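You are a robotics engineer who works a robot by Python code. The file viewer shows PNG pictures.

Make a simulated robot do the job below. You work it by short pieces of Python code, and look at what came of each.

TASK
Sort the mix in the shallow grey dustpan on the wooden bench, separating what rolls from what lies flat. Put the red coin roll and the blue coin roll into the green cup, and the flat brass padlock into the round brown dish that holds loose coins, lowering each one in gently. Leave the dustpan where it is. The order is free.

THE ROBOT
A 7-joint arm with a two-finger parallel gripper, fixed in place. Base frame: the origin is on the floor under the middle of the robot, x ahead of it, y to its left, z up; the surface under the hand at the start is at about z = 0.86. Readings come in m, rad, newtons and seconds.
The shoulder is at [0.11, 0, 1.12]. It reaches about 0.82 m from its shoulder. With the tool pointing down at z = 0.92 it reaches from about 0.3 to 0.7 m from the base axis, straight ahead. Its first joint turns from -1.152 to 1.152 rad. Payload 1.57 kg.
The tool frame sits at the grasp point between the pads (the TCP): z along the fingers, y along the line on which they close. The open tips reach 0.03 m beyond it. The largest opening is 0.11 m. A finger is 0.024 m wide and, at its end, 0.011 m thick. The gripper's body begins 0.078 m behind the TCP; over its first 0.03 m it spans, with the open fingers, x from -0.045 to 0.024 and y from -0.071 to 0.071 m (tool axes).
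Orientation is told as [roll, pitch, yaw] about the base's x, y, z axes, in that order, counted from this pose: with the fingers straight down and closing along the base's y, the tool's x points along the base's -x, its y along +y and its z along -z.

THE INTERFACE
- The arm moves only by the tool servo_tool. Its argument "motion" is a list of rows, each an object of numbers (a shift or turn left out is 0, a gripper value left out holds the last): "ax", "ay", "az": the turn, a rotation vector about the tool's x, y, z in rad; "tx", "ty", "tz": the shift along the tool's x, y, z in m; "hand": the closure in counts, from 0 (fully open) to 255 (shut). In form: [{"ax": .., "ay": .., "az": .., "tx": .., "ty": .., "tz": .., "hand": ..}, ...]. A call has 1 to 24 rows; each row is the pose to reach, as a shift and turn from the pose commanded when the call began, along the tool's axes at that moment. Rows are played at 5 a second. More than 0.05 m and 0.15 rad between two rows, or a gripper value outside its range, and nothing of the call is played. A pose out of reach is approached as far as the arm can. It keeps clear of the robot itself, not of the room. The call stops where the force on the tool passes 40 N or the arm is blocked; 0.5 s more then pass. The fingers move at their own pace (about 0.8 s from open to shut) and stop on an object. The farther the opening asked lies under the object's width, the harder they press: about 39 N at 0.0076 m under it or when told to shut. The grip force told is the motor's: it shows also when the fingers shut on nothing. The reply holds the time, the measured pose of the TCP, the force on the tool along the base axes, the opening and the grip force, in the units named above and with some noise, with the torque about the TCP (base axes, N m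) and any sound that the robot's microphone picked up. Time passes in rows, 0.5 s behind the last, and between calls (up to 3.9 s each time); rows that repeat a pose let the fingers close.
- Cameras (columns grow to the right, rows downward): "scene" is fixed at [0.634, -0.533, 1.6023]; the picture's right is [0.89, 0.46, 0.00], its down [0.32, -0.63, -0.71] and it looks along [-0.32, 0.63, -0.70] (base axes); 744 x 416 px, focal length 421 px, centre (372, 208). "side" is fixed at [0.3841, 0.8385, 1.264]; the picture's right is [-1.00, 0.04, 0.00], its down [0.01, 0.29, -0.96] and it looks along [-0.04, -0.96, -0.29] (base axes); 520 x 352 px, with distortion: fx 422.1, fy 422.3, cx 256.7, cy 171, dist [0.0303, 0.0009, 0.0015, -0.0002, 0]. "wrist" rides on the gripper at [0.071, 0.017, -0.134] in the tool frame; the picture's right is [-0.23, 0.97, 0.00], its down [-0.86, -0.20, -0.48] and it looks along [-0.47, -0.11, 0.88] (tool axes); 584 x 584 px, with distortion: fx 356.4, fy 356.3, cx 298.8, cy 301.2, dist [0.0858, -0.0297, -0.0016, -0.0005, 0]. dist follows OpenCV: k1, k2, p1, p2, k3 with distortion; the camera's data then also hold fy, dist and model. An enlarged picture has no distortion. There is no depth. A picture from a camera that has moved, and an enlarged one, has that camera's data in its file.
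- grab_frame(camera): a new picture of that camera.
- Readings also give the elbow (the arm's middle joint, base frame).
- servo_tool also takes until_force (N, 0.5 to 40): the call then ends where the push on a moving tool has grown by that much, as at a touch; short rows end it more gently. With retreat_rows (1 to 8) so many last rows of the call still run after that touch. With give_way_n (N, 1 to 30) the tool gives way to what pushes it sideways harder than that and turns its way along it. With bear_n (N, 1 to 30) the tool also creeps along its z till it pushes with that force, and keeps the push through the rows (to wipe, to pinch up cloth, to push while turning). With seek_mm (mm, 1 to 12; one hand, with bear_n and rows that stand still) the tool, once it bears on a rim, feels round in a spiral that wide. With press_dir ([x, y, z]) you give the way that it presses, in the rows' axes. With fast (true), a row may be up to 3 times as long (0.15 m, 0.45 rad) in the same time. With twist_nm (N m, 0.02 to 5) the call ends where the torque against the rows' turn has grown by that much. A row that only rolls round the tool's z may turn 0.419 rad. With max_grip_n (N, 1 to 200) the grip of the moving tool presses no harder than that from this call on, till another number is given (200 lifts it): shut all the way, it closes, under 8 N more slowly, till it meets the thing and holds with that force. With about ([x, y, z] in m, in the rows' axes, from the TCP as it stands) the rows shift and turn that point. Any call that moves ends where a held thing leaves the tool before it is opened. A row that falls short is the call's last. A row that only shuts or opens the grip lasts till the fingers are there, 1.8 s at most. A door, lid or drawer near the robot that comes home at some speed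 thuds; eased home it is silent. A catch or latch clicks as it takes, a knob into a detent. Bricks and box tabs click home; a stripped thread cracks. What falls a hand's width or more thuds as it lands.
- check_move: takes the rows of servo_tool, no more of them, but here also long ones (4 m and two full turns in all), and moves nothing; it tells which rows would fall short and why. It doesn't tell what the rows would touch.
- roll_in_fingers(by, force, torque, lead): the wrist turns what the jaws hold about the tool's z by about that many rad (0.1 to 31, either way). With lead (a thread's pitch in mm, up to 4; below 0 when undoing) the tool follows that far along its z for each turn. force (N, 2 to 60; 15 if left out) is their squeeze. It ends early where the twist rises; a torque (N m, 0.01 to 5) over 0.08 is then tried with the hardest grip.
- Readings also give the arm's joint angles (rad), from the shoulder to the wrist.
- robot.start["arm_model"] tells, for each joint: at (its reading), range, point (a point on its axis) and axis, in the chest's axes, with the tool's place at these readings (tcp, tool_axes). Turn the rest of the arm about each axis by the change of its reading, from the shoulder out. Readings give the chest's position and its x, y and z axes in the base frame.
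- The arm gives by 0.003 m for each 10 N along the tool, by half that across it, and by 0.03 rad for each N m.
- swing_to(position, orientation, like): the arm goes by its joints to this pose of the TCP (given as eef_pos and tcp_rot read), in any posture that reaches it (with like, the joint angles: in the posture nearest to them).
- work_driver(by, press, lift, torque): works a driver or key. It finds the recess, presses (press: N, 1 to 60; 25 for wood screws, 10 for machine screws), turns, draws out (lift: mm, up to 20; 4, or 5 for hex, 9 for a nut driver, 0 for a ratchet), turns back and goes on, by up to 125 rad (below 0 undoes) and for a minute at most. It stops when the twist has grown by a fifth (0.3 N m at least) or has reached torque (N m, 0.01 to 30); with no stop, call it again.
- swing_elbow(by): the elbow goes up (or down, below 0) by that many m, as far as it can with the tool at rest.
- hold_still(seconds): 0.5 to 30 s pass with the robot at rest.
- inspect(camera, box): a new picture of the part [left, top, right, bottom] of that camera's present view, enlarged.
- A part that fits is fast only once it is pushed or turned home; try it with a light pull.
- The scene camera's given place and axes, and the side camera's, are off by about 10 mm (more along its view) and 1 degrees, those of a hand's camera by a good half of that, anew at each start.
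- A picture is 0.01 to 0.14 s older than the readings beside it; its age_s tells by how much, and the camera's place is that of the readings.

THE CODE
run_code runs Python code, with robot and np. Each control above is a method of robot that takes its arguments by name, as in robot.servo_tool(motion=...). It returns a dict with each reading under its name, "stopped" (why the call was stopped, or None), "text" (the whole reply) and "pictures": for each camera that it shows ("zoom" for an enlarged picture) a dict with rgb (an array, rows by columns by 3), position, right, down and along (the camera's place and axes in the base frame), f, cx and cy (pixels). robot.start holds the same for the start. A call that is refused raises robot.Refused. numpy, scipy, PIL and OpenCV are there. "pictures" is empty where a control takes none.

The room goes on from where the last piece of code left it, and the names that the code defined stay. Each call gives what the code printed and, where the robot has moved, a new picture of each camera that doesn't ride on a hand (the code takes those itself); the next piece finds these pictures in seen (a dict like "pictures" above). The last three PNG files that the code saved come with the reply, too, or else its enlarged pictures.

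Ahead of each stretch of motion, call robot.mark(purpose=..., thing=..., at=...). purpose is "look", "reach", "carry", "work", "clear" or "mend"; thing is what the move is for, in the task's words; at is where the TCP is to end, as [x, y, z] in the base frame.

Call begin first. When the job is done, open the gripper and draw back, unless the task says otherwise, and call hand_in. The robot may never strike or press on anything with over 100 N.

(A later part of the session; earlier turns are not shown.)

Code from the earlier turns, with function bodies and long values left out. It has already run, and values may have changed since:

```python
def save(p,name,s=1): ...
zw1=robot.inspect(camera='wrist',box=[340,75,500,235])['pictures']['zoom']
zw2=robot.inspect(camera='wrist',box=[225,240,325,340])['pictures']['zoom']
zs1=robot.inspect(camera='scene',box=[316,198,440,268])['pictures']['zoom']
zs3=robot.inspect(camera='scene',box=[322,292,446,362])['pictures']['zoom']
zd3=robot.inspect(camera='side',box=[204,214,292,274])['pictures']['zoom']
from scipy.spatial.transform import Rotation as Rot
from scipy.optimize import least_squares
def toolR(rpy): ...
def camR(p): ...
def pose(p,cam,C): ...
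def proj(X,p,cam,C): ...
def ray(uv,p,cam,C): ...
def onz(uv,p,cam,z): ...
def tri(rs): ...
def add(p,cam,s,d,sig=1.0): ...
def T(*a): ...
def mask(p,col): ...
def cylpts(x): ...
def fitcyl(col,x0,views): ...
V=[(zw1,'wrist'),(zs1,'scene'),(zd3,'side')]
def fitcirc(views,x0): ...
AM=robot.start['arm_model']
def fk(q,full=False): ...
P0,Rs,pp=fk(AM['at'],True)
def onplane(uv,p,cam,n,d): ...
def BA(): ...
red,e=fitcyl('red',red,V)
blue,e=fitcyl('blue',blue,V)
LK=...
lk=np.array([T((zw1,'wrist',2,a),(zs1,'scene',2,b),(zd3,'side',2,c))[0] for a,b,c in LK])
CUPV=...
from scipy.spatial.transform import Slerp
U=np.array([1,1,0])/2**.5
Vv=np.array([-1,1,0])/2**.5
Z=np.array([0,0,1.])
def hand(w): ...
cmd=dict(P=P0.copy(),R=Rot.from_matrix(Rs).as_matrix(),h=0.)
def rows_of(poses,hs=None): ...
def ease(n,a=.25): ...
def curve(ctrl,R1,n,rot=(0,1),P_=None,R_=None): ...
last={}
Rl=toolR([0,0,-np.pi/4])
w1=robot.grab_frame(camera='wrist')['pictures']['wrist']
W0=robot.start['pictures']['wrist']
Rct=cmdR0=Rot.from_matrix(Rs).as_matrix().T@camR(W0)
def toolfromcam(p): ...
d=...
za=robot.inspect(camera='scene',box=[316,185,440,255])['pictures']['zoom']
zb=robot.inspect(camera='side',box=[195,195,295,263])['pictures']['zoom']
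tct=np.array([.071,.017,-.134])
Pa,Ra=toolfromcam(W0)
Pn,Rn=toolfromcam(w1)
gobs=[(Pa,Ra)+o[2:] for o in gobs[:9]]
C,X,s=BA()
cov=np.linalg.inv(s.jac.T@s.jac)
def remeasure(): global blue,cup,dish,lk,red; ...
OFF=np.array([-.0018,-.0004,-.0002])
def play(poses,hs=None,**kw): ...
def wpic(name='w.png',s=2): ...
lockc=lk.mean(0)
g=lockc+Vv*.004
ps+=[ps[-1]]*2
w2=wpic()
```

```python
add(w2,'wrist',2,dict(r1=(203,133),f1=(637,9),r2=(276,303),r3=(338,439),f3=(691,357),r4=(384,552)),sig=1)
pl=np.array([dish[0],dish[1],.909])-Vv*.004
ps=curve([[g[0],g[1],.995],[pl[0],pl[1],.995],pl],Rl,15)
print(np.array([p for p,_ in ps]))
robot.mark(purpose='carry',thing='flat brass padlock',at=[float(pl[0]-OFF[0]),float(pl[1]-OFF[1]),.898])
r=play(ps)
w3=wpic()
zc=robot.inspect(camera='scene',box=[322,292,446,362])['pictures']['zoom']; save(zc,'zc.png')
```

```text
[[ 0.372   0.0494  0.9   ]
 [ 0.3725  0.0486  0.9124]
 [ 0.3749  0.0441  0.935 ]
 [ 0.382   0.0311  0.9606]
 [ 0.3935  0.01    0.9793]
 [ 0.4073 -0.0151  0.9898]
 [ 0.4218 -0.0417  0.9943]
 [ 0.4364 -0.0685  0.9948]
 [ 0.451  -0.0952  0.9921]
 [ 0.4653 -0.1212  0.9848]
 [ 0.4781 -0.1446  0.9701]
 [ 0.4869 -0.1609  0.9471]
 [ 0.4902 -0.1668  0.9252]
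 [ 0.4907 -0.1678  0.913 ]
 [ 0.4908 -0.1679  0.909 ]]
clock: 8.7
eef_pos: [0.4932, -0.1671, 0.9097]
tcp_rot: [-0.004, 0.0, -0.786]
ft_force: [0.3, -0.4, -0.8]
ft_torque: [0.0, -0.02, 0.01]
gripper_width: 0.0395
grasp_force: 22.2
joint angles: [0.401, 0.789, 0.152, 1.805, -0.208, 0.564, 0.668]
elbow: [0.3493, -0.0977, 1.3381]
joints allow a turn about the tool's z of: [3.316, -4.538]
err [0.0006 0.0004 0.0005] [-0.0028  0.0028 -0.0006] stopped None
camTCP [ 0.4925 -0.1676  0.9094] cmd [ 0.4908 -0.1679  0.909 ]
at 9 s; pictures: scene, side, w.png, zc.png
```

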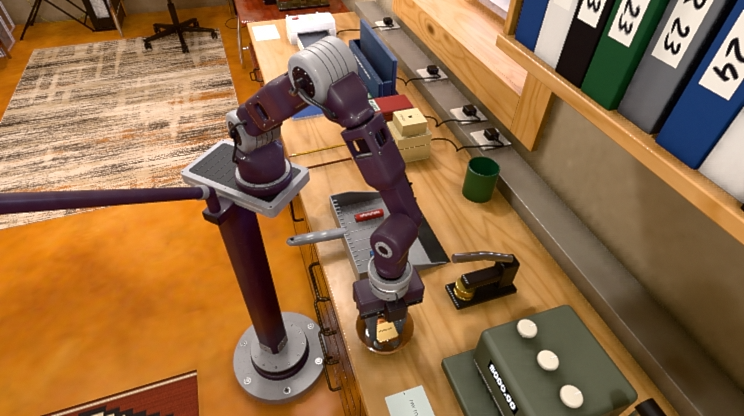

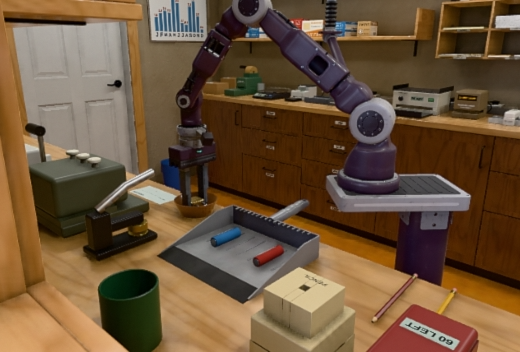

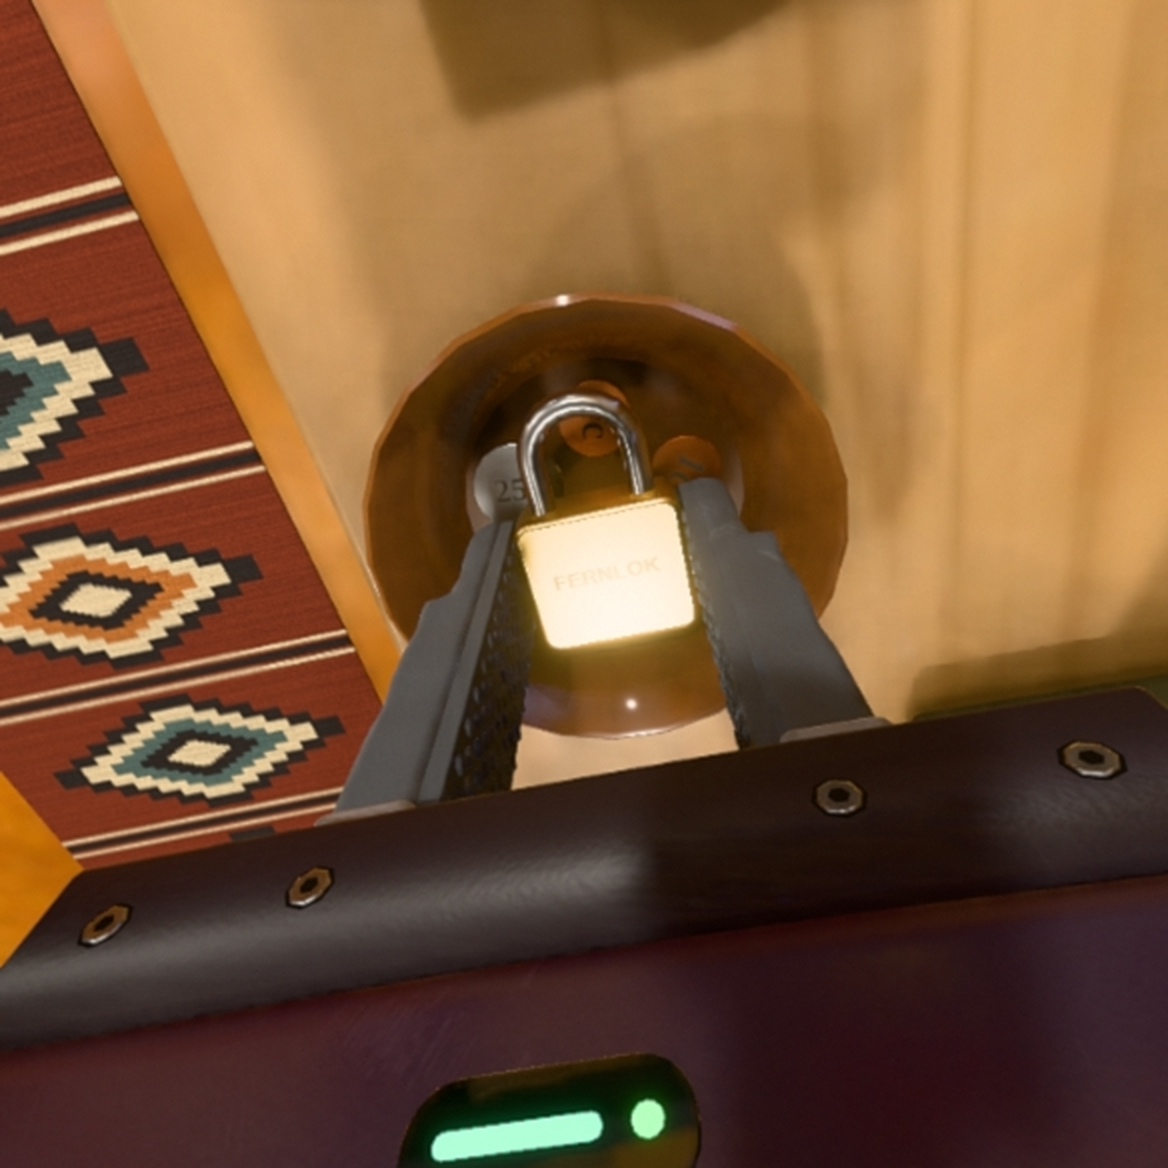

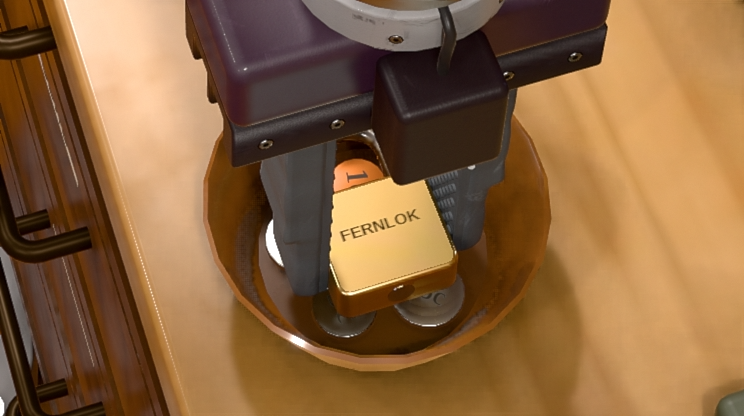

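```python
for k,uv in dict(c2=(595,420),c3=(688,468)).items(): print(proj(X[k],w3,'wrist',C)*2-uv)
P=np.array([onz(np.array(uv)/2,w3,'wrist',.8955) for uv in [(363,510),(378,440),(460,332),(580,292),(735,322),(848,490),(830,600),(630,739),(385,610)]])
s_=least_squares(lambda x:np.linalg.norm(P[:,:2]-x[:2],axis=1)-x[2],[.5,-.15,.04]); print(s_.x)
corr=np.r_[s_.x[:2]-Vv[:2]*.004-toolfromcam(w3)[0][:2],0]; print(corr); assert np.linalg.norm(corr)<.004
dz=np.cumsum([.003,.003,.002,.0015,.001,.001,.0008,.0008,.0008,.0008,.0008,.0008])
ps=[(cmd['P']+corr*min(1,(i+1)/3)-Z*d_,Rl) for i,d_ in enumerate(dz)]
r=play(ps,until_force=2.0)
zc=robot.inspect(camera='scene',box=[322,292,446,362])['pictures']['zoom']; save(zc,'zc.png')
w4=wpic(s=1)
```

```text
[-9.8812 -0.6837]
[-12.9834   3.6337]
[ 0.4897 -0.1632  0.0551]
[0.0001 0.0015 0.    ]
clock: 10.7
eef_pos: [0.4922, -0.1663, 0.8982]
tcp_rot: [-0.004, 0.0, -0.789]
ft_force: [0.1, 0.4, 0.3]
ft_torque: [-0.02, 0.01, -0.01]
gripper_width: 0.0395
grasp_force: 21.7
joint angles: [0.393, 0.812, 0.141, 1.813, -0.209, 0.534, 0.674]
elbow: [0.3538, -0.0968, 1.333]
joints allow a turn about the tool's z of: [3.316, -4.538]
stopped in row 8: the force on the tool changed by as much as was asked; the commanded pose now lies on the row's line, as far along as the tool got
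err [-0.0004 -0.0004  0.0053] [-0.0028  0.0028 -0.0036] stopped stopped in row 8: the force on the tool changed by as much as was asked; the commanded pose now lies on the row's line, as far along as the tool got
camTCP [ 0.4915 -0.1661  0.8982] cmd [ 0.4904 -0.1667  0.898 ]
at 11 s; pictures: scene, side, zc.png, w.png
```

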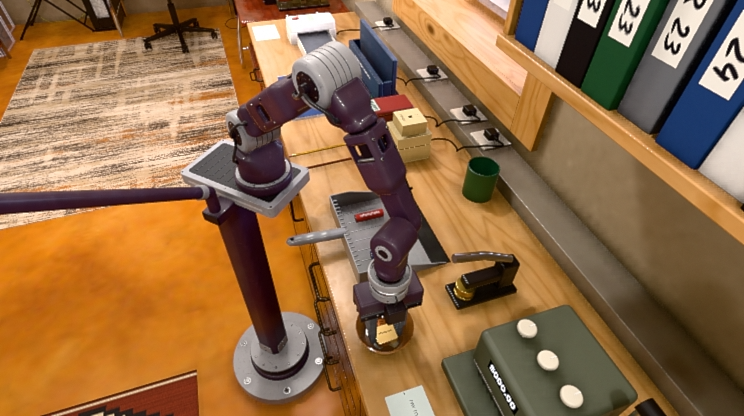

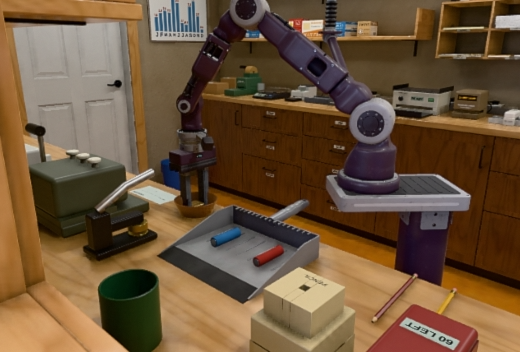

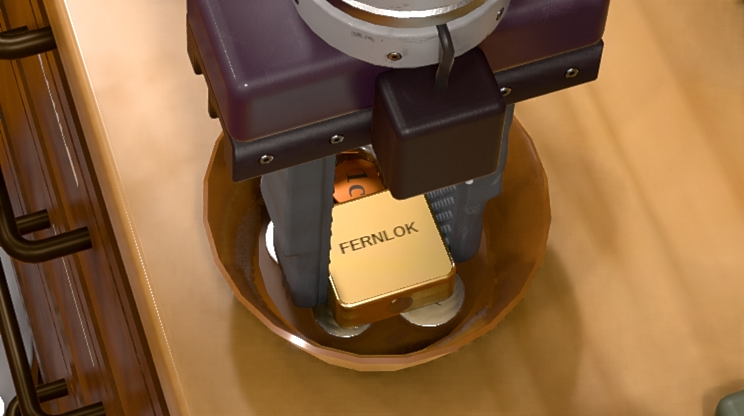

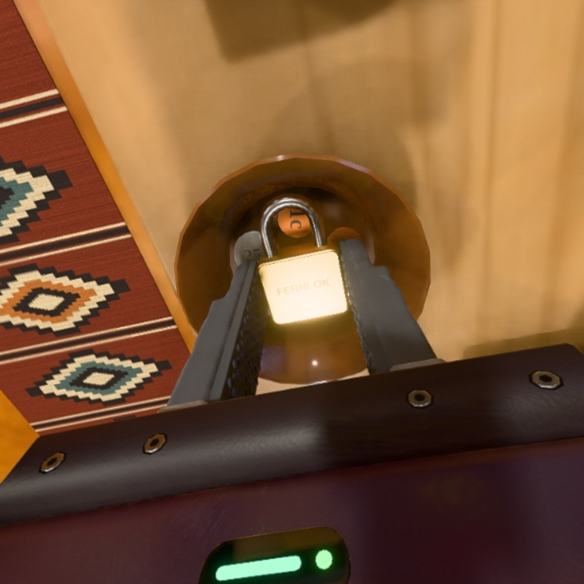

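```python
cmd['P']=np.r_[ps[-1][0][:2],.898]; cmd['R']=Rl.copy()
def play(poses,hs=None,**kw):
    r=robot.servo_tool(motion=rows_of(poses,hs),**kw)
    print('\n'.join(l for l in r['text'].split('\n') if not l.startswith('chest'))); last['r']=r
    last['P']=np.array(r['eef_pos'])+OFF; last['R']=toolR(r['tcp_rot']); last['q']=np.array(r['joint angles'])
    if r['stopped']:
        al=[(cmd['P'],cmd['R'])]+list(poses); best=None
        for (a,Ra_),(b,Rb_) in zip(al[:-1],al[1:]):
            t=np.clip((last['P']-a)@(b-a)/((b-a)@(b-a)+1e-12),0,1); p=a+t*(b-a); e=np.linalg.norm(p-last['P'])
            if best is None or e<best[0]: best=(e,p,Slerp([0,1],Rot.from_matrix([Ra_,Rb_]))(t).as_matrix())
        cmd['P'],cmd['R']=best[1],best[2]
    else: cmd['P'],cmd['R']=poses[-1][0].copy(),poses[-1][1].copy()
    print('err',last['P']-cmd['P'],Rot.from_matrix(last['R']@cmd['R'].T).as_rotvec())
    return r
LIM=np.array(AM['range'])
def ik(P,R,q0):
    def f(q):
        p,r=fk(q); return np.r_[(p-P)*100,Rot.from_matrix(r@R.T).as_rotvec()*30,(q-q0)*.1]
    s=least_squares(f,np.clip(q0,LIM[:,0]+.01,LIM[:,1]-.01),bounds=(LIM[:,0],LIM[:,1])); return s.x,np.linalg.norm(s.fun[:6])
def Rt(a,yaw=45): return toolR([0,np.radians(a),np.radians(yaw)])   # a>0: fingers point back toward the robot
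print(Rt(55))
TZ=.0295; HW=.012
def grasp_pose(roll,a,d,s):
    R=Rt(a,np.degrees(roll[3])); u=np.array([np.cos(roll[3]),np.sin(roll[3]),0])
    corner=roll[:3]+u*(roll[4]/2-s)-Z*d
    return corner-R@np.array([-HW,0,TZ]),R
def cupdist(pts):
    pts=np.atleast_2d(pts); r=np.linalg.norm(pts[:,:2]-cup[:2],axis=1)
    return np.hypot(np.maximum(r-.04,0),np.maximum(pts[:,2]-cup[2],0)).min()
for nm,roll in (('red',red),('blue',blue)):
    for a in (50,55,60,65,70):
        P,R=grasp_pose(roll,a,.008,.009); q,e=ik(P,R,np.array([-.5,.9,0,1.3,0,1.5,0.]))
        pts=fk(q,True)[2]; ax=np.linspace(P,pts[5],30)
        print(nm,a,P,q,round(e,3),'elbow',pts[3],'wrist',pts[5],'cup gap',round(cupdist(ax),3))
for b in (0,15,30,35):
  for z in (.94,1.045):
    R=Rt(-b); P=np.r_[cup[:2],z]; q,e=ik(P,R,np.array([-.6,.7,0,1.3,0,.5,0.])); pts=fk(q,True)[2]; print(b,z,q,round(e,3),pts[3],pts[5])
ze=robot.inspect(camera='side',box=[130,60,290,170])['pictures']['zoom']; save(ze,'ze.png',2)
zg=robot.inspect(camera='scene',box=[300,200,480,320])['pictures']['zoom']; save(zg,'zg.png',2)
zh=robot.inspect(camera='side',box=[0,0,160,110])['pictures']['zoom']; save(zh,'zh.png',2)
print(ze['f'],zg['f'],proj(fk(last['q'],True)[2][5],ze,'side',C)*2,proj(fk(last['q'],True)[2][5],zg,'scene',C)*2)
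```

```text
[[-0.4056 -0.7071 -0.5792]
 [-0.4056  0.7071 -0.5792]
 [ 0.8192  0.     -0.5736]]
red 50 [0.3516 0.1267 0.8926] [-0.6848  1.0931  0.0363  1.5874 -0.0878  1.3349 -0.0089] 0.0 elbow [0.3504 0.1976 1.2508] wrist [0.48   0.2551 1.045 ] cup gap 0.099
red 55 [0.3533 0.1284 0.8912] [-0.684   1.1629  0.0438  1.4863 -0.0929  1.4542 -0.0046] 0.0 elbow [0.3569 0.2028 1.2288] wrist [0.4906 0.2657 1.0272] cup gap 0.078
red 60 [0.3549 0.13   0.8896] [-0.6837  1.2353  0.0505  1.3829 -0.0978  1.573  -0.0016] 0.0 elbow [0.3623 0.2073 1.2054] wrist [0.5    0.2752 1.0081] cup gap 0.057
red 65 [0.3564 0.1315 0.8878] [-0.6837  1.3104  0.0569  1.2767 -0.1032  1.6918  0.0006] 0.0 elbow [0.3664 0.2109 1.1807] wrist [0.5083 0.2834 0.988 ] cup gap 0.035
red 70 [0.3578 0.1329 0.8858] [-0.6839  1.3883  0.0635  1.167  -0.1093  1.8113  0.0019] 0.001 elbow [0.3691 0.2134 1.1547] wrist [0.5152 0.2904 0.9669] cup gap 0.013
blue 50 [0.4365 0.0415 0.8935] [-0.4664  1.163  -0.0303  1.4053 -0.2349  1.4179 -0.2014] 0.0 elbow [0.3958 0.143  1.2287] wrist [0.565  0.1697 1.0458] cup gap 0.145
blue 55 [0.4382 0.0432 0.8921] [-0.4726  1.2361 -0.0256  1.2978 -0.2463  1.539  -0.1998] 0.0 elbow [0.4011 0.1481 1.2051] wrist [0.5756 0.1803 1.028 ] cup gap 0.129
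blue 60 [0.4398 0.0448 0.8905] [-0.4776  1.3132 -0.0211  1.1848 -0.2594  1.6613 -0.2018] 0.0 elbow [0.4053 0.1522 1.1797] wrist [0.5851 0.1897 1.009 ] cup gap 0.113
blue 65 [0.4413 0.0463 0.8887] [-0.4812  1.395  -0.0161  1.0645 -0.2759  1.786  -0.2077] 0.001 elbow [0.408  0.1551 1.1523] wrist [0.5934 0.198  0.9888] cup gap 0.1
blue 70 [0.4427 0.0477 0.8867] [-0.483   1.4827 -0.0093  0.9333 -0.2979  1.9151 -0.2183] 0.001 elbow [0.409  0.1565 1.1228] wrist [0.6003 0.2049 0.9678] cup gap 0.092
0 0.94 [-0.6937  1.0071  0.0807  1.0967 -0.0791  1.0407 -0.0085] 0.001 [0.3383 0.1927 1.2771] [0.5319 0.3149 1.177 ]
0 1.045 [-0.6871  0.8939  0.1096  0.9041 -0.0876  1.3473 -0.01  ] 0.001 [0.3238 0.1793 1.3099] [0.5319 0.3149 1.282 ]
15 0.94 [-0.7008  0.8505  0.0367  1.5006 -0.0219  0.5296 -0.0466] 0.0 [0.3162 0.1753 1.3217] [0.4885 0.2715 1.1689]
15 1.045 [-0.6874  0.6862  0.0616  1.3669 -0.0335  0.8282 -0.0361] 0.0 [0.2898 0.1497 1.3633] [0.4885 0.2715 1.2739]
30 0.94 [-0.6774  0.7819  0.0537  1.7966  0.0537  0.0417 -0.1331] 0.001 [0.3087 0.1617 1.3398] [0.4481 0.2311 1.1453]
30 1.045 [-0.6807  0.5689  0.0485  1.7032  0.0273  0.3477 -0.094 ] 0.0 [0.2676 0.1293 1.389 ] [0.4481 0.2311 1.2503]
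35 0.94 [-0.6505  0.7775  0.0863  1.8812  0.0614 -0.1244 -0.1556] 0.001 [0.3116 0.1564 1.341 ] [0.4358 0.2188 1.1341]
35 1.045 [-0.6648  0.5472  0.0648  1.798   0.0524  0.1882 -0.1242] 0.001 [0.2647 0.1235 1.3933] [0.4358 0.2188 1.2391]
1356.7 1459.1 [390.1746 272.93  ] [765.2783 297.9817]
at 11 s; pictures: ze.png, zg.png, zh.png
```

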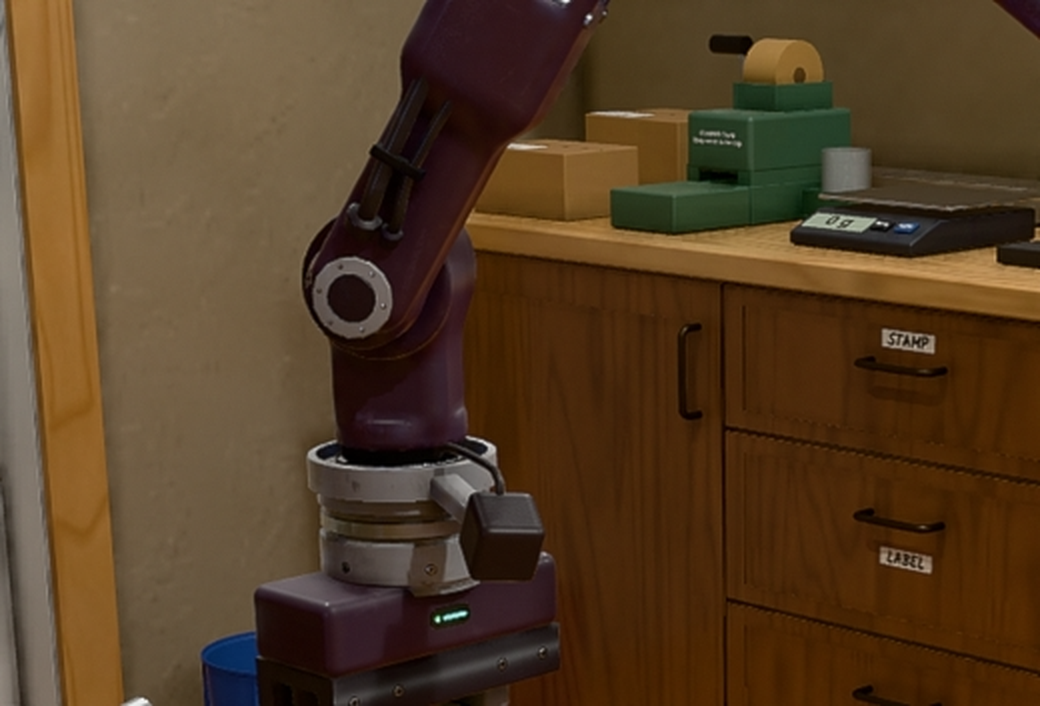

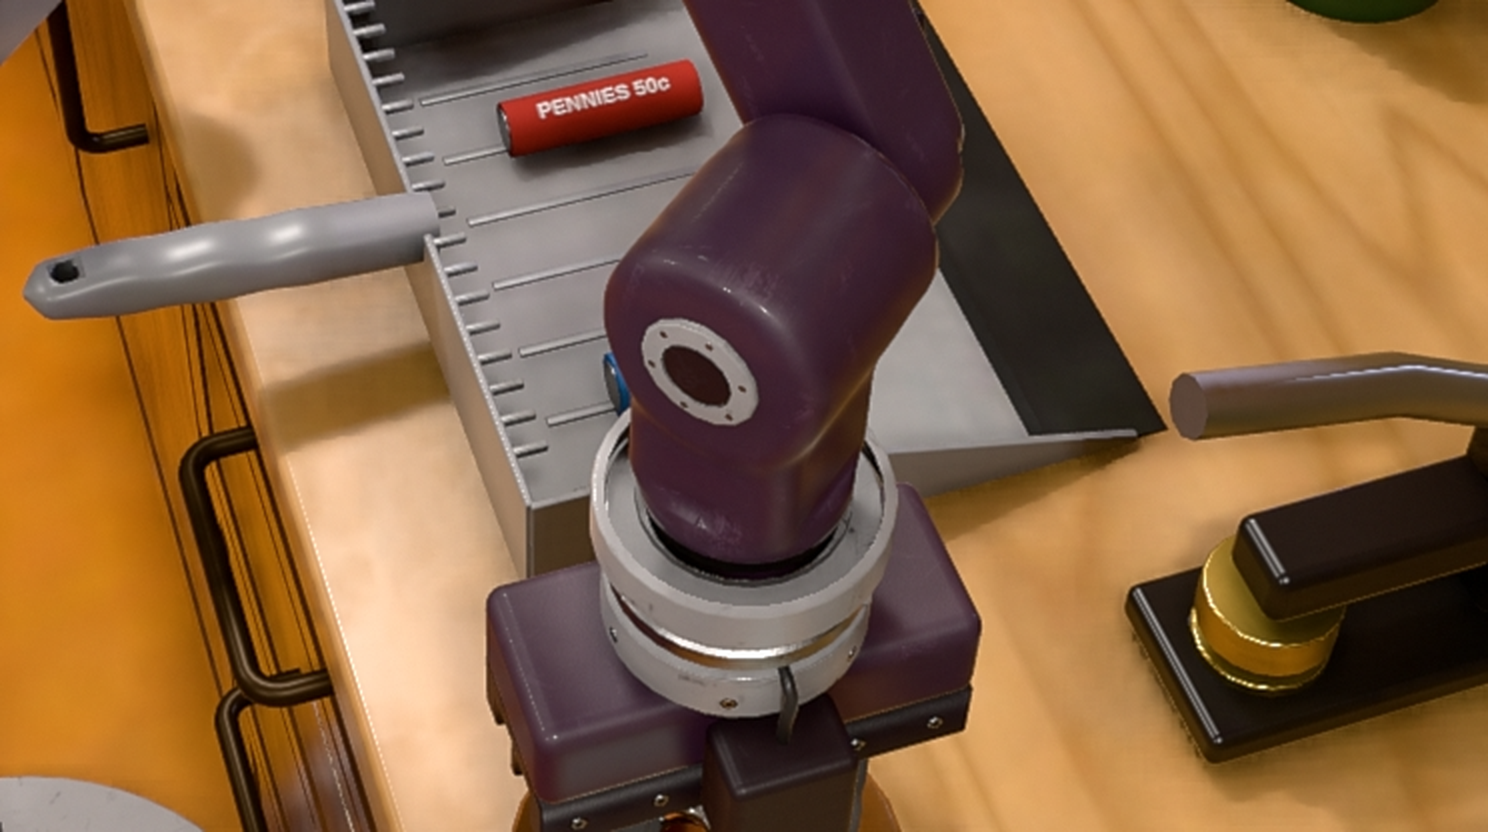

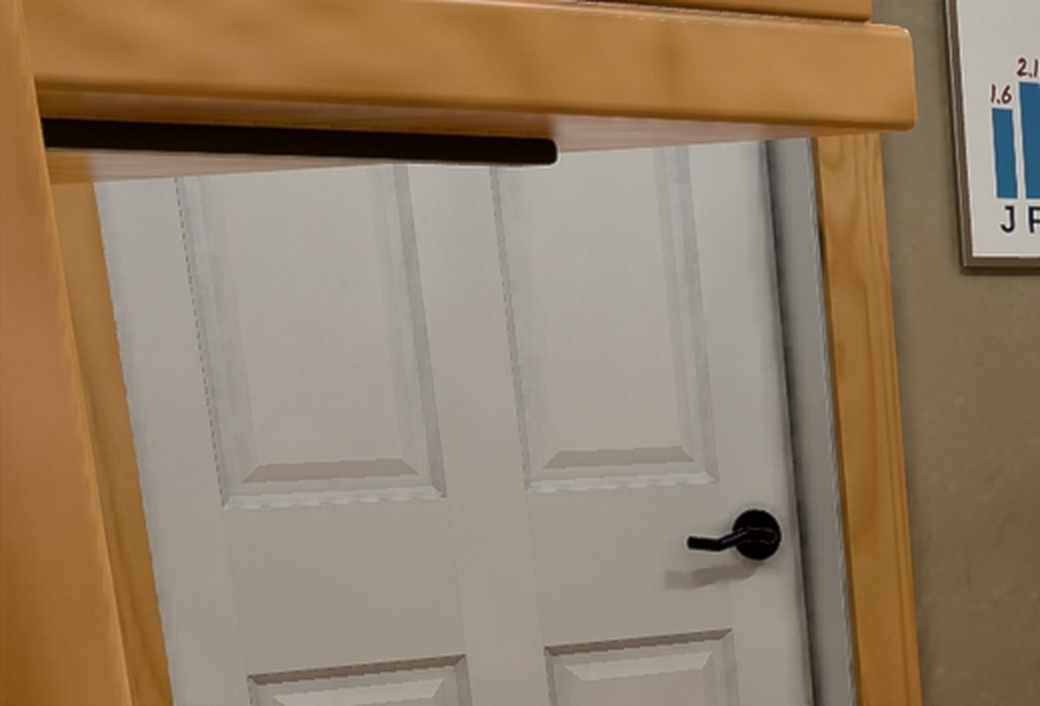

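```python
def finger_pts(w):
    pts=[]
    for l in np.arange(0,.1,.001):
        tk=.011 if l<.034 else .0155
        for sx in (1,-1):
            for sy in (1,-1): pts.append([sx*HW,sy*(w/2+tk),TZ-l])
    return np.array(pts)
def clear2d(r,a,d,s,theta,xb,H=.086,Rc=.0367,op=.004):
    roll=np.array([0,0,0,0,.0694,r]); P,R=grasp_pose(roll,a,d,s)
    M=Rot.from_euler('y',-np.radians(theta)).as_matrix()
    foot=M@np.array([-.0347,0,-r]); t=np.array([xb+r,0,0])-foot
    F=(finger_pts(2*r+op)@R.T+P)@M.T+t
    F=F[F[:,2]<H]; rad=np.hypot(F[:,0],F[:,1])
    top=M@np.array([.0347,0,-r])+t
    return np.round([Rc-rad[F[:,0]<0].max(),Rc-rad[F[:,0]>0].max(),top[0],F[:,2].min(),F[:,0].max()],4)
for th_ in (82,86,90):
    for xb in (.012,.015,.018,.02): print('red',th_,xb,clear2d(.0098,60,.007,.010,th_,xb))
for th_ in (76,80,84):
    for xb in (-.014,-.011,-.008): print('blue',th_,xb,clear2d(.0108,68,.008,.010,th_,xb))
```

```text
red 82 0.012 [0.0079 0.0011 0.0315 0.0502 0.0273]
red 82 0.015 [ 0.0087 -0.0012  0.0345  0.0502  0.0303]
red 82 0.018 [ 0.0092 -0.0037  0.0375  0.0502  0.0333]
red 82 0.02 [ 0.0094 -0.0053  0.0395  0.0502  0.0353]
red 86 0.012 [0.0049 0.0042 0.0266 0.0489 0.0232]
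red 86 0.015 [0.0063 0.002  0.0296 0.0489 0.0262]
red 86 0.018 [ 0.0075 -0.0003  0.0326  0.0489  0.0292]
red 86 0.02 [ 0.0081 -0.0019  0.0346  0.0489  0.0312]
red 90 0.012 [0.0005 0.007  0.0218 0.0474 0.019 ]
red 90 0.015 [0.0024 0.005  0.0248 0.0474 0.022 ]
red 90 0.018 [0.0041 0.0029 0.0278 0.0474 0.025 ]
red 90 0.02 [0.0052 0.0014 0.0298 0.0474 0.027 ]
blue 76 -0.014 [0.0059 0.0114 0.0136 0.055  0.0085]
blue 76 -0.011 [0.0077 0.0103 0.0166 0.055  0.0115]
blue 76 -0.008 [0.0093 0.0089 0.0196 0.055  0.0145]
blue 80 -0.014 [0.0016 0.0125 0.0089 0.054  0.0044]
blue 80 -0.011 [0.0038 0.0118 0.0119 0.054  0.0074]
blue 80 -0.008 [0.0058 0.0107 0.0149 0.054  0.0104]
blue 84 -0.014 [-0.0062  0.0129  0.0041  0.0528  0.0002]
blue 84 -0.011 [-0.004   0.0127  0.0071  0.0528  0.0032]
blue 84 -0.008 [-0.0019  0.0121  0.0101  0.0528  0.0062]
at 11 s; pictures: none, as the robot has not moved
```

```python
def box(x0,x1,y0,y1,z0,z1,n=4):
    return np.array([[x,y,z] for x in np.linspace(x0,x1,n) for y in np.linspace(y0,y1,n+2) for z in np.linspace(z0,z1,n)])
BODY=np.r_[box(-.024,.024,-.072,.072,-.128,-.078),box(-.045,0,-.02,.02,-.12,-.078),box(.05,.1,-.005,.04,-.17,-.12),box(-.012,.012,-.035,.035,-.07,.03,5),
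   np.array([[.042*np.cos(t),.05*np.sin(t),z] for t in np.linspace(0,6.28,12) for z in (-.14,-.17,-.2)]),np.array([[.033*np.cos(t),y,-.237+.033*np.sin(t)] for t in np.linspace(0,6.28,12) for y in (-.05,0,.055)])]
def segd(pts,a,b):
    a=np.array(a);b=np.array(b); t=np.clip((pts-a)@(b-a)/((b-a)@(b-a)),0,1); return np.linalg.norm(pts-a-np.outer(t,b-a),axis=1).min()
def shelfd(pts):
    return np.sqrt(np.maximum(.495-pts@U,0)**2+np.maximum(pts@Vv+.232,0)**2+np.maximum(1.29-pts[:,2],0)**2).min()
def audit(ps):
    q=last['q'].copy(); pr=(cmd['P'],cmd['R'])
    for P,R in ps:
        q,e=ik(P,R,q); J=fk(q,True)[2]; B=BODY@R.T+P; arm=np.linspace(J[3],J[5],10)
        wall=min(segd(B,X['tm'],X['tp']),segd(B,X['tm'],X['tm']+U*.055),segd(B,X['tm']+U*.055,X['lm']),segd(B,X['tp'],X['tp']+U*.055),segd(B,X['tp']+U*.055,X['lp']))
        print(P,'step %.3f %.3f'%(np.linalg.norm(P-pr[0]),Rot.from_matrix(pr[1].T@R).magnitude()),'e %.2f q4 %.2f q5 %.2f q6 %.2f'%(e,q[3],q[4],q[5]),'press %.3f cup %.3f wall %.3f shelf(body) %.3f shelf(arm axis) %.3f minz %.3f'%(segd(B,[.566,-.04,1.0],[.657,.05,.96]),cupdist(B),wall,shelfd(B),shelfd(arm),B[:,2].min())); pr=(P,R)
    print(robot.check_move(motion=rows_of(ps))['text'])
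Pg,Rg=grasp_pose(red,60,.007,.010); pre=Pg+Z*.028+U*.008
c=cmd['P']
psA=[(c.copy(),Rl)]*1+curve([c+Z*.10,[.37,.03,1.02],pre+Z*.04+U*.005,pre],Rg,23,rot=(.12,.97))
audit(psA)
```

```text
[ 0.4908 -0.1663  0.898 ] step 0.000 0.000 e 0.00 q4 1.82 q5 -0.21 q6 0.52 press 0.072 cup 0.358 wall 0.113 shelf(body) 0.244 shelf(arm axis) 0.295 minz 0.868
[ 0.4908 -0.1663  0.9005] step 0.003 0.000 e 0.00 q4 1.82 q5 -0.21 q6 0.53 press 0.072 cup 0.358 wall 0.113 shelf(body) 0.242 shelf(arm axis) 0.295 minz 0.871
[ 0.4907 -0.1661  0.9064] step 0.006 0.000 e 0.00 q4 1.82 q5 -0.20 q6 0.55 press 0.071 cup 0.360 wall 0.112 shelf(body) 0.239 shelf(arm axis) 0.294 minz 0.876
[ 0.4902 -0.1653  0.9176] step 0.011 0.000 e 0.00 q4 1.82 q5 -0.20 q6 0.57 press 0.071 cup 0.361 wall 0.111 shelf(body) 0.234 shelf(arm axis) 0.292 minz 0.888
[ 0.4884 -0.1624  0.9345] step 0.017 0.000 e 0.00 q4 1.82 q5 -0.19 q6 0.61 press 0.071 cup 0.364 wall 0.108 shelf(body) 0.226 shelf(arm axis) 0.288 minz 0.904
[ 0.484  -0.1553  0.955 ] step 0.022 0.029 e 0.00 q4 1.82 q5 -0.19 q6 0.68 press 0.074 cup 0.366 wall 0.100 shelf(body) 0.214 shelf(arm axis) 0.277 minz 0.924
[ 0.4763 -0.1427  0.9747] step 0.025 0.120 e 0.00 q4 1.78 q5 -0.21 q6 0.83 press 0.076 cup 0.361 wall 0.087 shelf(body) 0.192 shelf(arm axis) 0.255 minz 0.942
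[ 0.4659 -0.1258  0.9898] step 0.025 0.121 e 0.00 q4 1.77 q5 -0.22 q6 0.94 press 0.073 cup 0.347 wall 0.075 shelf(body) 0.170 shelf(arm axis) 0.233 minz 0.955
[ 0.4539 -0.1063  1.    ] step 0.025 0.121 e 0.00 q4 1.77 q5 -0.24 q6 1.04 press 0.074 cup 0.330 wall 0.067 shelf(body) 0.148 shelf(arm axis) 0.211 minz 0.963
[ 0.4412 -0.0857  1.0062] step 0.025 0.121 e 0.00 q4 1.78 q5 -0.25 q6 1.11 press 0.083 cup 0.312 wall 0.065 shelf(body) 0.127 shelf(arm axis) 0.190 minz 0.968
[ 0.4282 -0.0646  1.0094] step 0.025 0.121 e 0.00 q4 1.79 q5 -0.26 q6 1.18 press 0.090 cup 0.294 wall 0.064 shelf(body) 0.109 shelf(arm axis) 0.171 minz 0.971
[ 0.4155 -0.0431  1.0112] step 0.025 0.121 e 0.00 q4 1.81 q5 -0.27 q6 1.24 press 0.096 cup 0.270 wall 0.072 shelf(body) 0.094 shelf(arm axis) 0.152 minz 0.972
[ 0.4034 -0.0212  1.0119] step 0.025 0.121 e 0.00 q4 1.81 q5 -0.27 q6 1.30 press 0.106 cup 0.246 wall 0.081 shelf(body) 0.084 shelf(arm axis) 0.136 minz 0.973
[0.3922 0.0012 1.0113] step 0.025 0.121 e 0.00 q4 1.81 q5 -0.27 q6 1.36 press 0.114 cup 0.225 wall 0.086 shelf(body) 0.080 shelf(arm axis) 0.124 minz 0.973
[0.3822 0.024  1.0089] step 0.025 0.121 e 0.00 q4 1.80 q5 -0.27 q6 1.41 press 0.129 cup 0.203 wall 0.088 shelf(body) 0.082 shelf(arm axis) 0.116 minz 0.971
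[0.374  0.0471 1.0041] step 0.025 0.121 e 0.00 q4 1.77 q5 -0.27 q6 1.47 press 0.131 cup 0.182 wall 0.090 shelf(body) 0.087 shelf(arm axis) 0.110 minz 0.968
[0.3684 0.0702 0.9963] step 0.025 0.121 e 0.00 q4 1.72 q5 -0.27 q6 1.53 press 0.139 cup 0.159 wall 0.093 shelf(body) 0.096 shelf(arm axis) 0.106 minz 0.962
[0.3662 0.0921 0.9846] step 0.025 0.121 e 0.00 q4 1.65 q5 -0.29 q6 1.59 press 0.152 cup 0.137 wall 0.083 shelf(body) 0.116 shelf(arm axis) 0.106 minz 0.952
[0.3647 0.1119 0.9698] step 0.025 0.120 e 0.00 q4 1.57 q5 -0.31 q6 1.65 press 0.169 cup 0.109 wall 0.065 shelf(body) 0.144 shelf(arm axis) 0.113 minz 0.939
[0.3631 0.1262 0.9532] step 0.022 0.107 e 0.00 q4 1.50 q5 -0.34 q6 1.70 press 0.183 cup 0.079 wall 0.048 shelf(body) 0.173 shelf(arm axis) 0.124 minz 0.925
[0.3616 0.1332 0.9377] step 0.017 0.083 e 0.00 q4 1.46 q5 -0.37 q6 1.73 press 0.194 cup 0.059 wall 0.035 shelf(body) 0.197 shelf(arm axis) 0.133 minz 0.912
[0.3606 0.1351 0.9268] step 0.011 0.030 e 0.00 q4 1.44 q5 -0.39 q6 1.73 press 0.197 cup 0.046 wall 0.029 shelf(body) 0.209 shelf(arm axis) 0.138 minz 0.901
[0.3601 0.1351 0.9211] step 0.006 0.000 e 0.00 q4 1.44 q5 -0.39 q6 1.72 press 0.198 cup 0.041 wall 0.027 shelf(body) 0.214 shelf(arm axis) 0.140 minz 0.896
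[0.3599 0.135  0.9186] step 0.002 0.000 e 0.00 q4 1.44 q5 -0.39 q6 1.72 press 0.198 cup 0.039 wall 0.026 shelf(body) 0.216 shelf(arm axis) 0.140 minz 0.893
every row is in reach
at 11 s; pictures: scene, side
```

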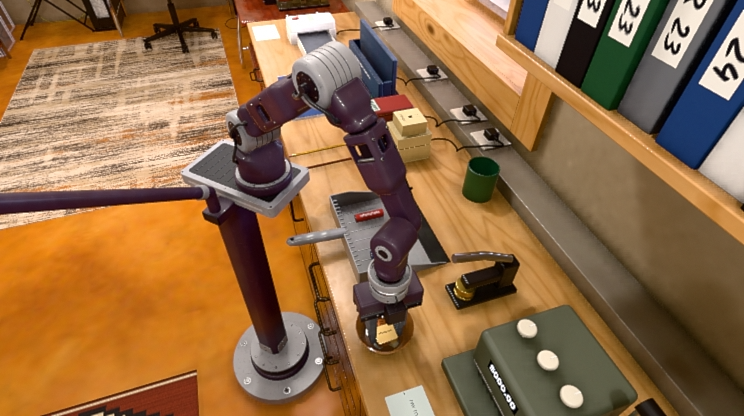

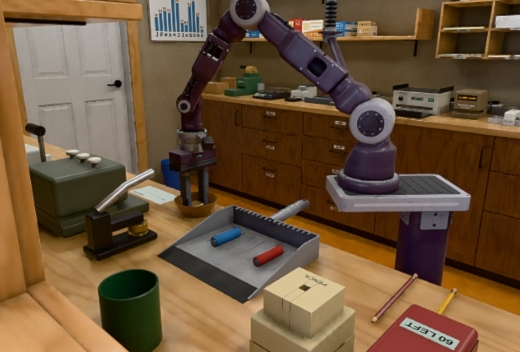

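```python
c=cmd['P'].copy(); up=c+Z*.045
robot.mark(purpose='clear',thing='flat brass padlock',at=[float(x) for x in up-OFF])
ps=[(c,Rl)]+curve([up],Rl,5)
r=play(ps,[hand(.046)]*6)
ps=curve([up+np.array([-.012,.02,.045]),[.35,.04,.99],pre+Z*.04,pre],Rg,20,rot=(0.02,.97))
assert 'every row is in reach' in robot.check_move(motion=rows_of(ps))['text']
robot.mark(purpose='reach',thing='red coin roll',at=[float(x) for x in Pg-OFF])
r=play(ps,[hand(.046)]*4+[hand(.034)]*16)
w5=wpic()
za=robot.inspect(camera='scene',box=[336,170,460,240])['pictures']['zoom']; save(za,'za.png',2)
zb=robot.inspect(camera='side',box=[200,210,300,278])['pictures']['zoom']; save(zb,'zb.png',2)
```

```text
clock: 12.6
eef_pos: [0.4916, -0.1655, 0.9441]
tcp_rot: [-0.003, 0.0, -0.789]
ft_force: [0.6, -1.1, -0.3]
ft_torque: [0.02, -0.01, -0.01]
gripper_width: 0.0454
grasp_force: 0.0
joint angles: [0.408, 0.71, 0.169, 1.791, -0.187, 0.658, 0.654]
elbow: [0.3327, -0.0917, 1.3573]
joints allow a turn about the tool's z of: [3.316, -4.363]
err [-0.001   0.0004  0.0009] [-0.0021  0.0021 -0.0036]
clock: 16.9
eef_pos: [0.3605, 0.1362, 0.9187]
tcp_rot: [-0.006, 1.047, 0.785]
ft_force: [1.2, -1.1, 0.6]
ft_torque: [-0.01, -0.01, 0.03]
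gripper_width: 0.0344
grasp_force: 0.0
joint angles: [-0.4, 1.213, 0.571, 1.431, -0.394, 1.723, 0.346]
elbow: [0.4009, 0.138, 1.2151]
joints allow a turn about the tool's z of: [3.665, -3.665]
err [-0.0012  0.0008 -0.0001] [-0.002  -0.0023  0.0044]
camTCP [0.3605 0.136  0.9195] cmd [0.3599 0.135  0.9186]
at 17 s; pictures: scene, side, w.png, za.png, zb.png
```

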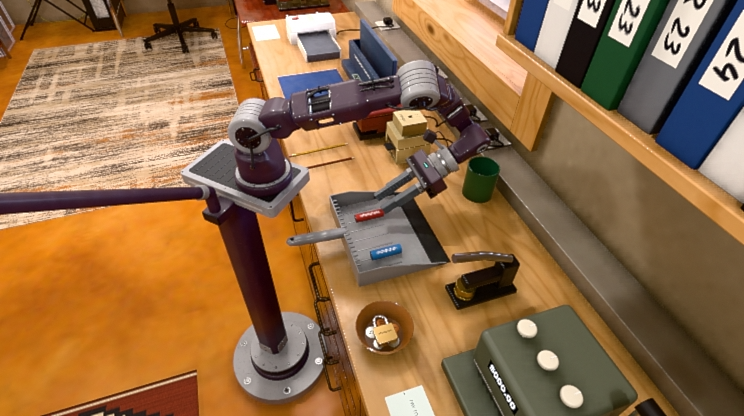

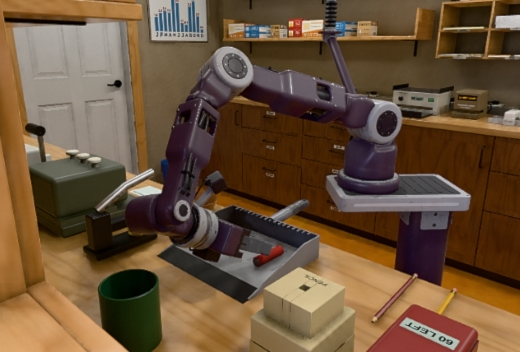

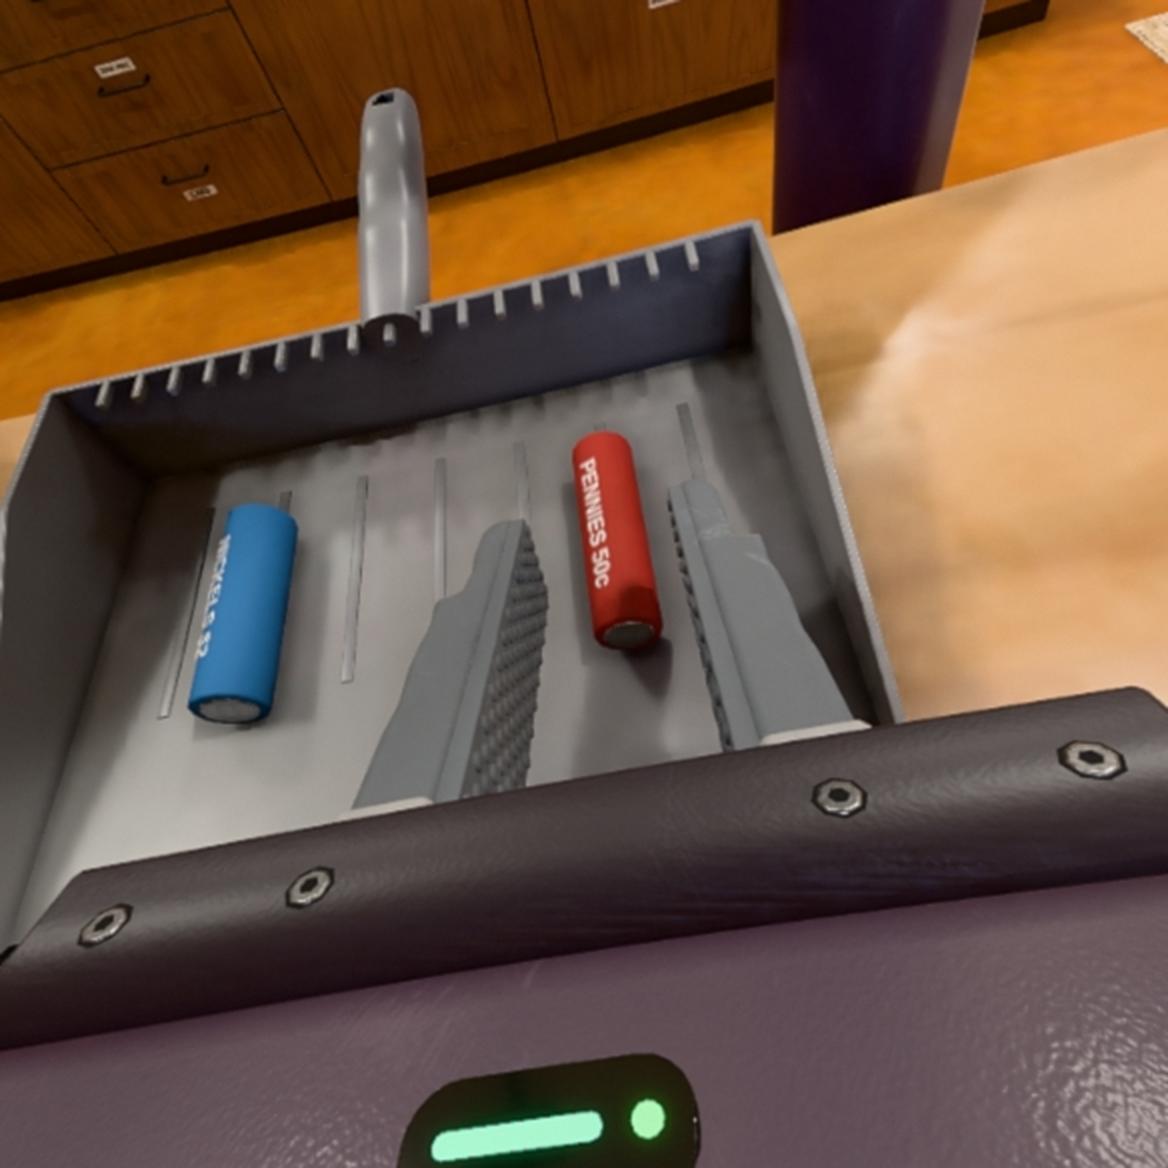

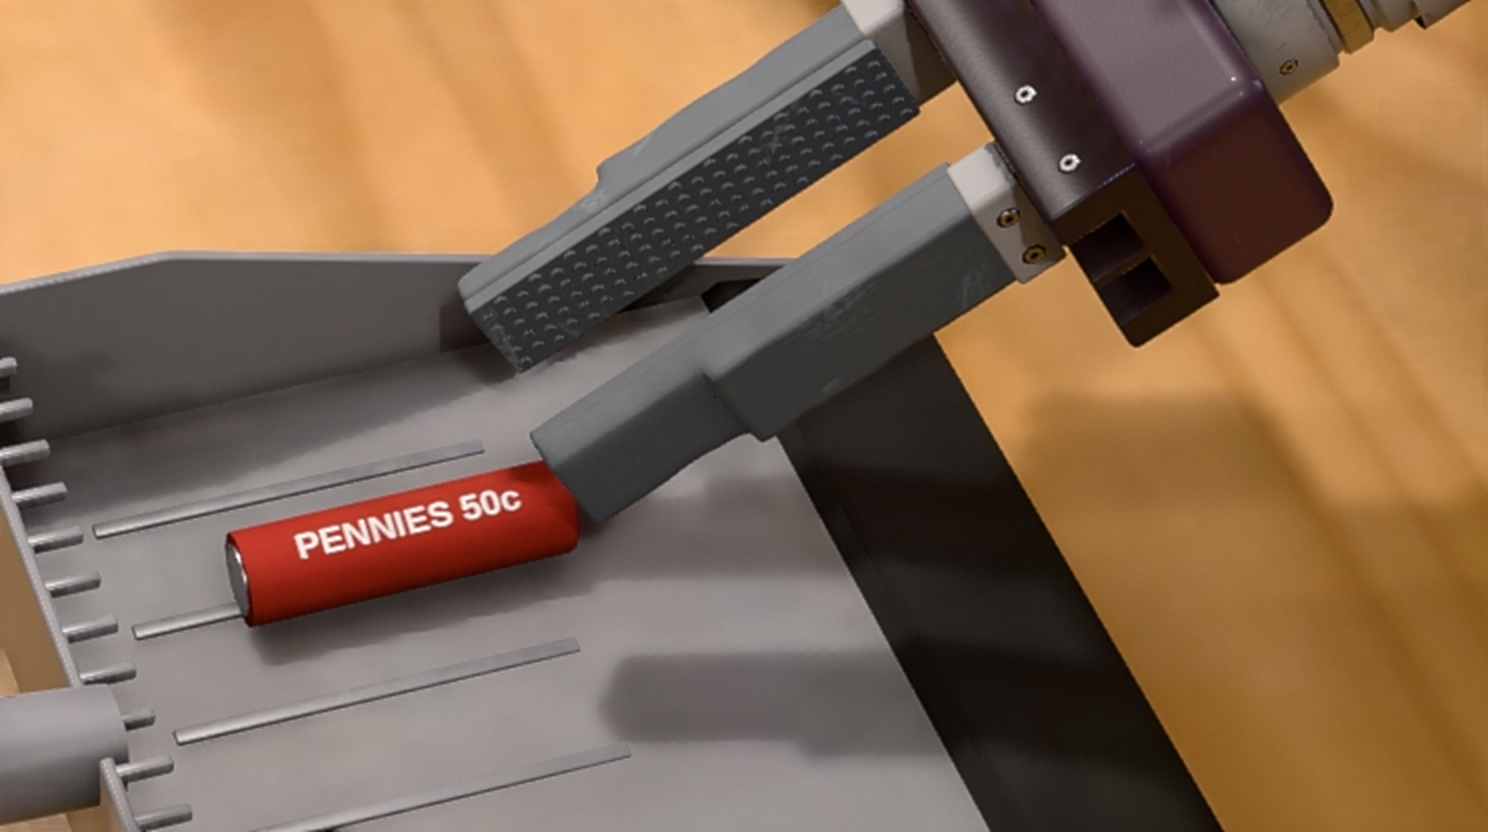

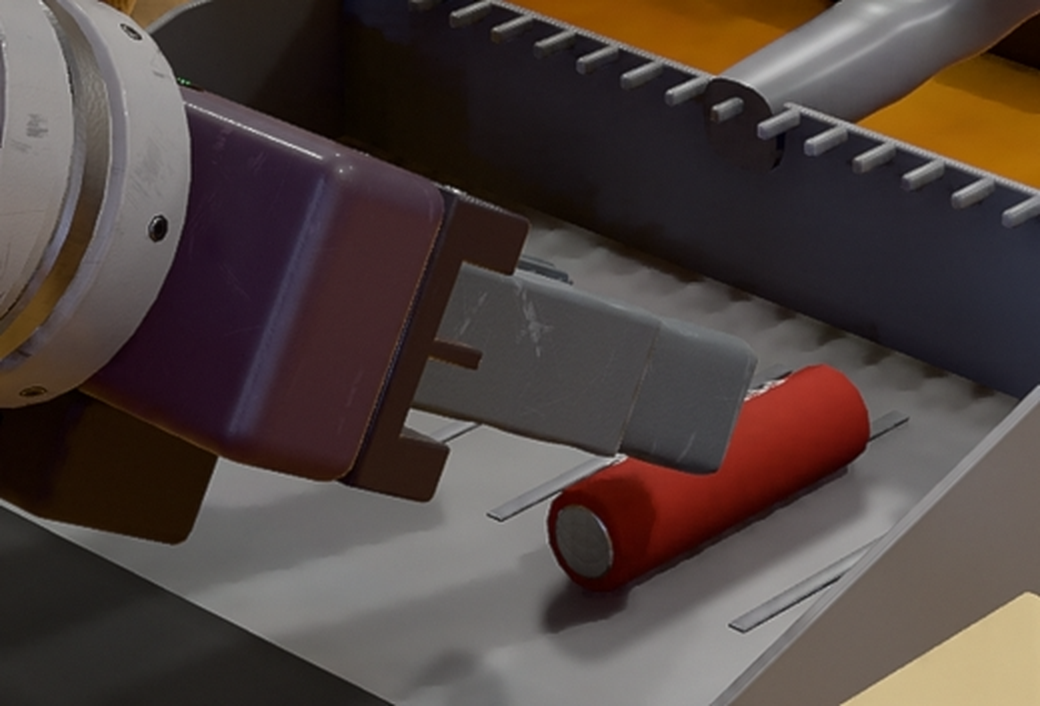

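```python
def localize(w,wobs,fobs,width,extra=None):
    Pn,Rn=toolfromcam(w)
    def mk(x):
        R=Rot.from_rotvec(x[3:]).as_matrix()@Rn; P=Pn+x[:3]; Rc=R@Rct
        p=dict(w); p['position']=P+R@tct; p['right'],p['down'],p['along']=Rc.T
        return P,R,p
    def f(x):
        P,R,p=mk(x); r=[x/[.003,.003,.003,.006,.006,.006]]
        for k,uv in wobs.items(): r.append((proj(X[k],p,'wrist',C)-np.array(uv)/2)/.7)
        for sx,sy,pic,cam,uv in fobs: r.append((proj(P+R@[sx*.0117,sy*(width/2+.001),.0295],pic,cam,C)-np.array(uv)/2)/1.5)
        if extra: r.append(extra(P,R,p))
        return np.concatenate(r)
    s=least_squares(f,np.zeros(6),x_scale=.01,loss='soft_l1'); print('corr',s.x,'res',np.round(s.fun[6:],1)); return mk(s.x)
Pt,Rt_,wp=localize(w5,dict(r1=(682,404),r2=(599,423),r3=(519,442),r4=(440,459),r5=(362,476),r6=(286,492),f5=(347,681),f7=(163,717),tp=(760,221),tm=(49,391)),[(1,1,za,'scene',(469,311)),(-1,1,za,'scene',(521,372))],.0342)
print(Pt,Pt-cmd['P'],Rot.from_matrix(Rt_@cmd['R'].T).as_rotvec())
print('red end',proj(red[:3]+U*.0347,wp,'wrist',C)*2)
J=fk(last['q'],True)[2]; print(J[5])
zi=robot.inspect(camera='scene',box=[410,110,534,210])['pictures']['zoom']; save(zi,'zi.png')
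zc=robot.inspect(camera='scene',box=[322,292,446,362])['pictures']['zoom']; save(zc,'zc.png')
```

```text
Traceback (most recent call last):
  File "code22", line 15, in <module>
    Pt,Rt_,wp=localize(w5,dict(r1=(682,404),r2=(599,423),r3=(519,442),r4=(440,459),r5=(362,476),r6=(286,492),f5=(347,681),f7=(163,717),tp=(760,221),tm=(49,391)),[(1,1,za,'scene',(469,311)),(-1,1,za,'scene',(521,372))],.0342)
              ~~~~~~~~^^^^^^^^^^^^^^^^^^^^^^^^^^^^^^^^^^^^^^^^^^^^^^^^^^^^^^^^^^^^^^^^^^^^^^^^^^^^^^^^^^^^^^^^^^^^^^^^^^^^^^^^^^^^^^^^^^^^^^^^^^^^^^^^^^^^^^^^^^^^^^^^^^^^^^^^^^^^^^^^^^^^^^^^^^^^^^^^^^^^^^^^^^^^^^^^^^^^^^^^^^
  File "code22", line 14, in localize
    s=least_squares(f,np.zeros(6),x_scale=.01,loss='soft_l1'); print('corr',s.x,'res',np.round(s.fun[6:],1)); return mk(s.x)
  File "code22", line 10, in f
    for k,uv in wobs.items(): r.append((proj(X[k],p,'wrist',C)-np.array(uv)/2)/.7)
                                             ~^^^
KeyError: 'r1'
at 17 s; pictures: none, as the robot has not moved
```

```python
Pt,Rt_,wp=localize(w5,dict(r2=(599,423),r3=(519,442),r4=(440,459),r5=(362,476),r6=(286,492),f5=(347,681),f7=(163,717),tp=(760,221),tm=(49,391)),[(1,1,za,'scene',(469,311)),(-1,1,za,'scene',(521,372))],.0342)
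print(Pt,Pt-cmd['P'],Rot.from_matrix(Rt_@cmd['R'].T).as_rotvec())
print('red end',proj(red[:3]+U*.0347,wp,'wrist',C)*2)
J=fk(last['q'],True)[2]; print(J[5])
zi=robot.inspect(camera='scene',box=[410,110,534,210])['pictures']['zoom']; save(zi,'zi.png')
zc=robot.inspect(camera='scene',box=[322,292,446,362])['pictures']['zoom']; save(zc,'zc.png')
```

```text
corr [-0.0013 -0.0013 -0.0003  0.0052  0.0011  0.0002] res [ 0.1  1.1 -0.4  0.3  0.4  0.4  1.  -0.1  0.3 -0.2 -0.5  0.4  0.4 -0.2 -3.  -0.6 -0.1 -0.6  0.1  0.5  0.1  0.1]
[0.3592 0.1346 0.9192] [-0.0007 -0.0003  0.0006] [0.0035 0.0025 0.003 ]
red end [627.8755 633.3878]
[0.5052 0.2816 1.037 ]
at 17 s; pictures: zi.png, zc.png
```

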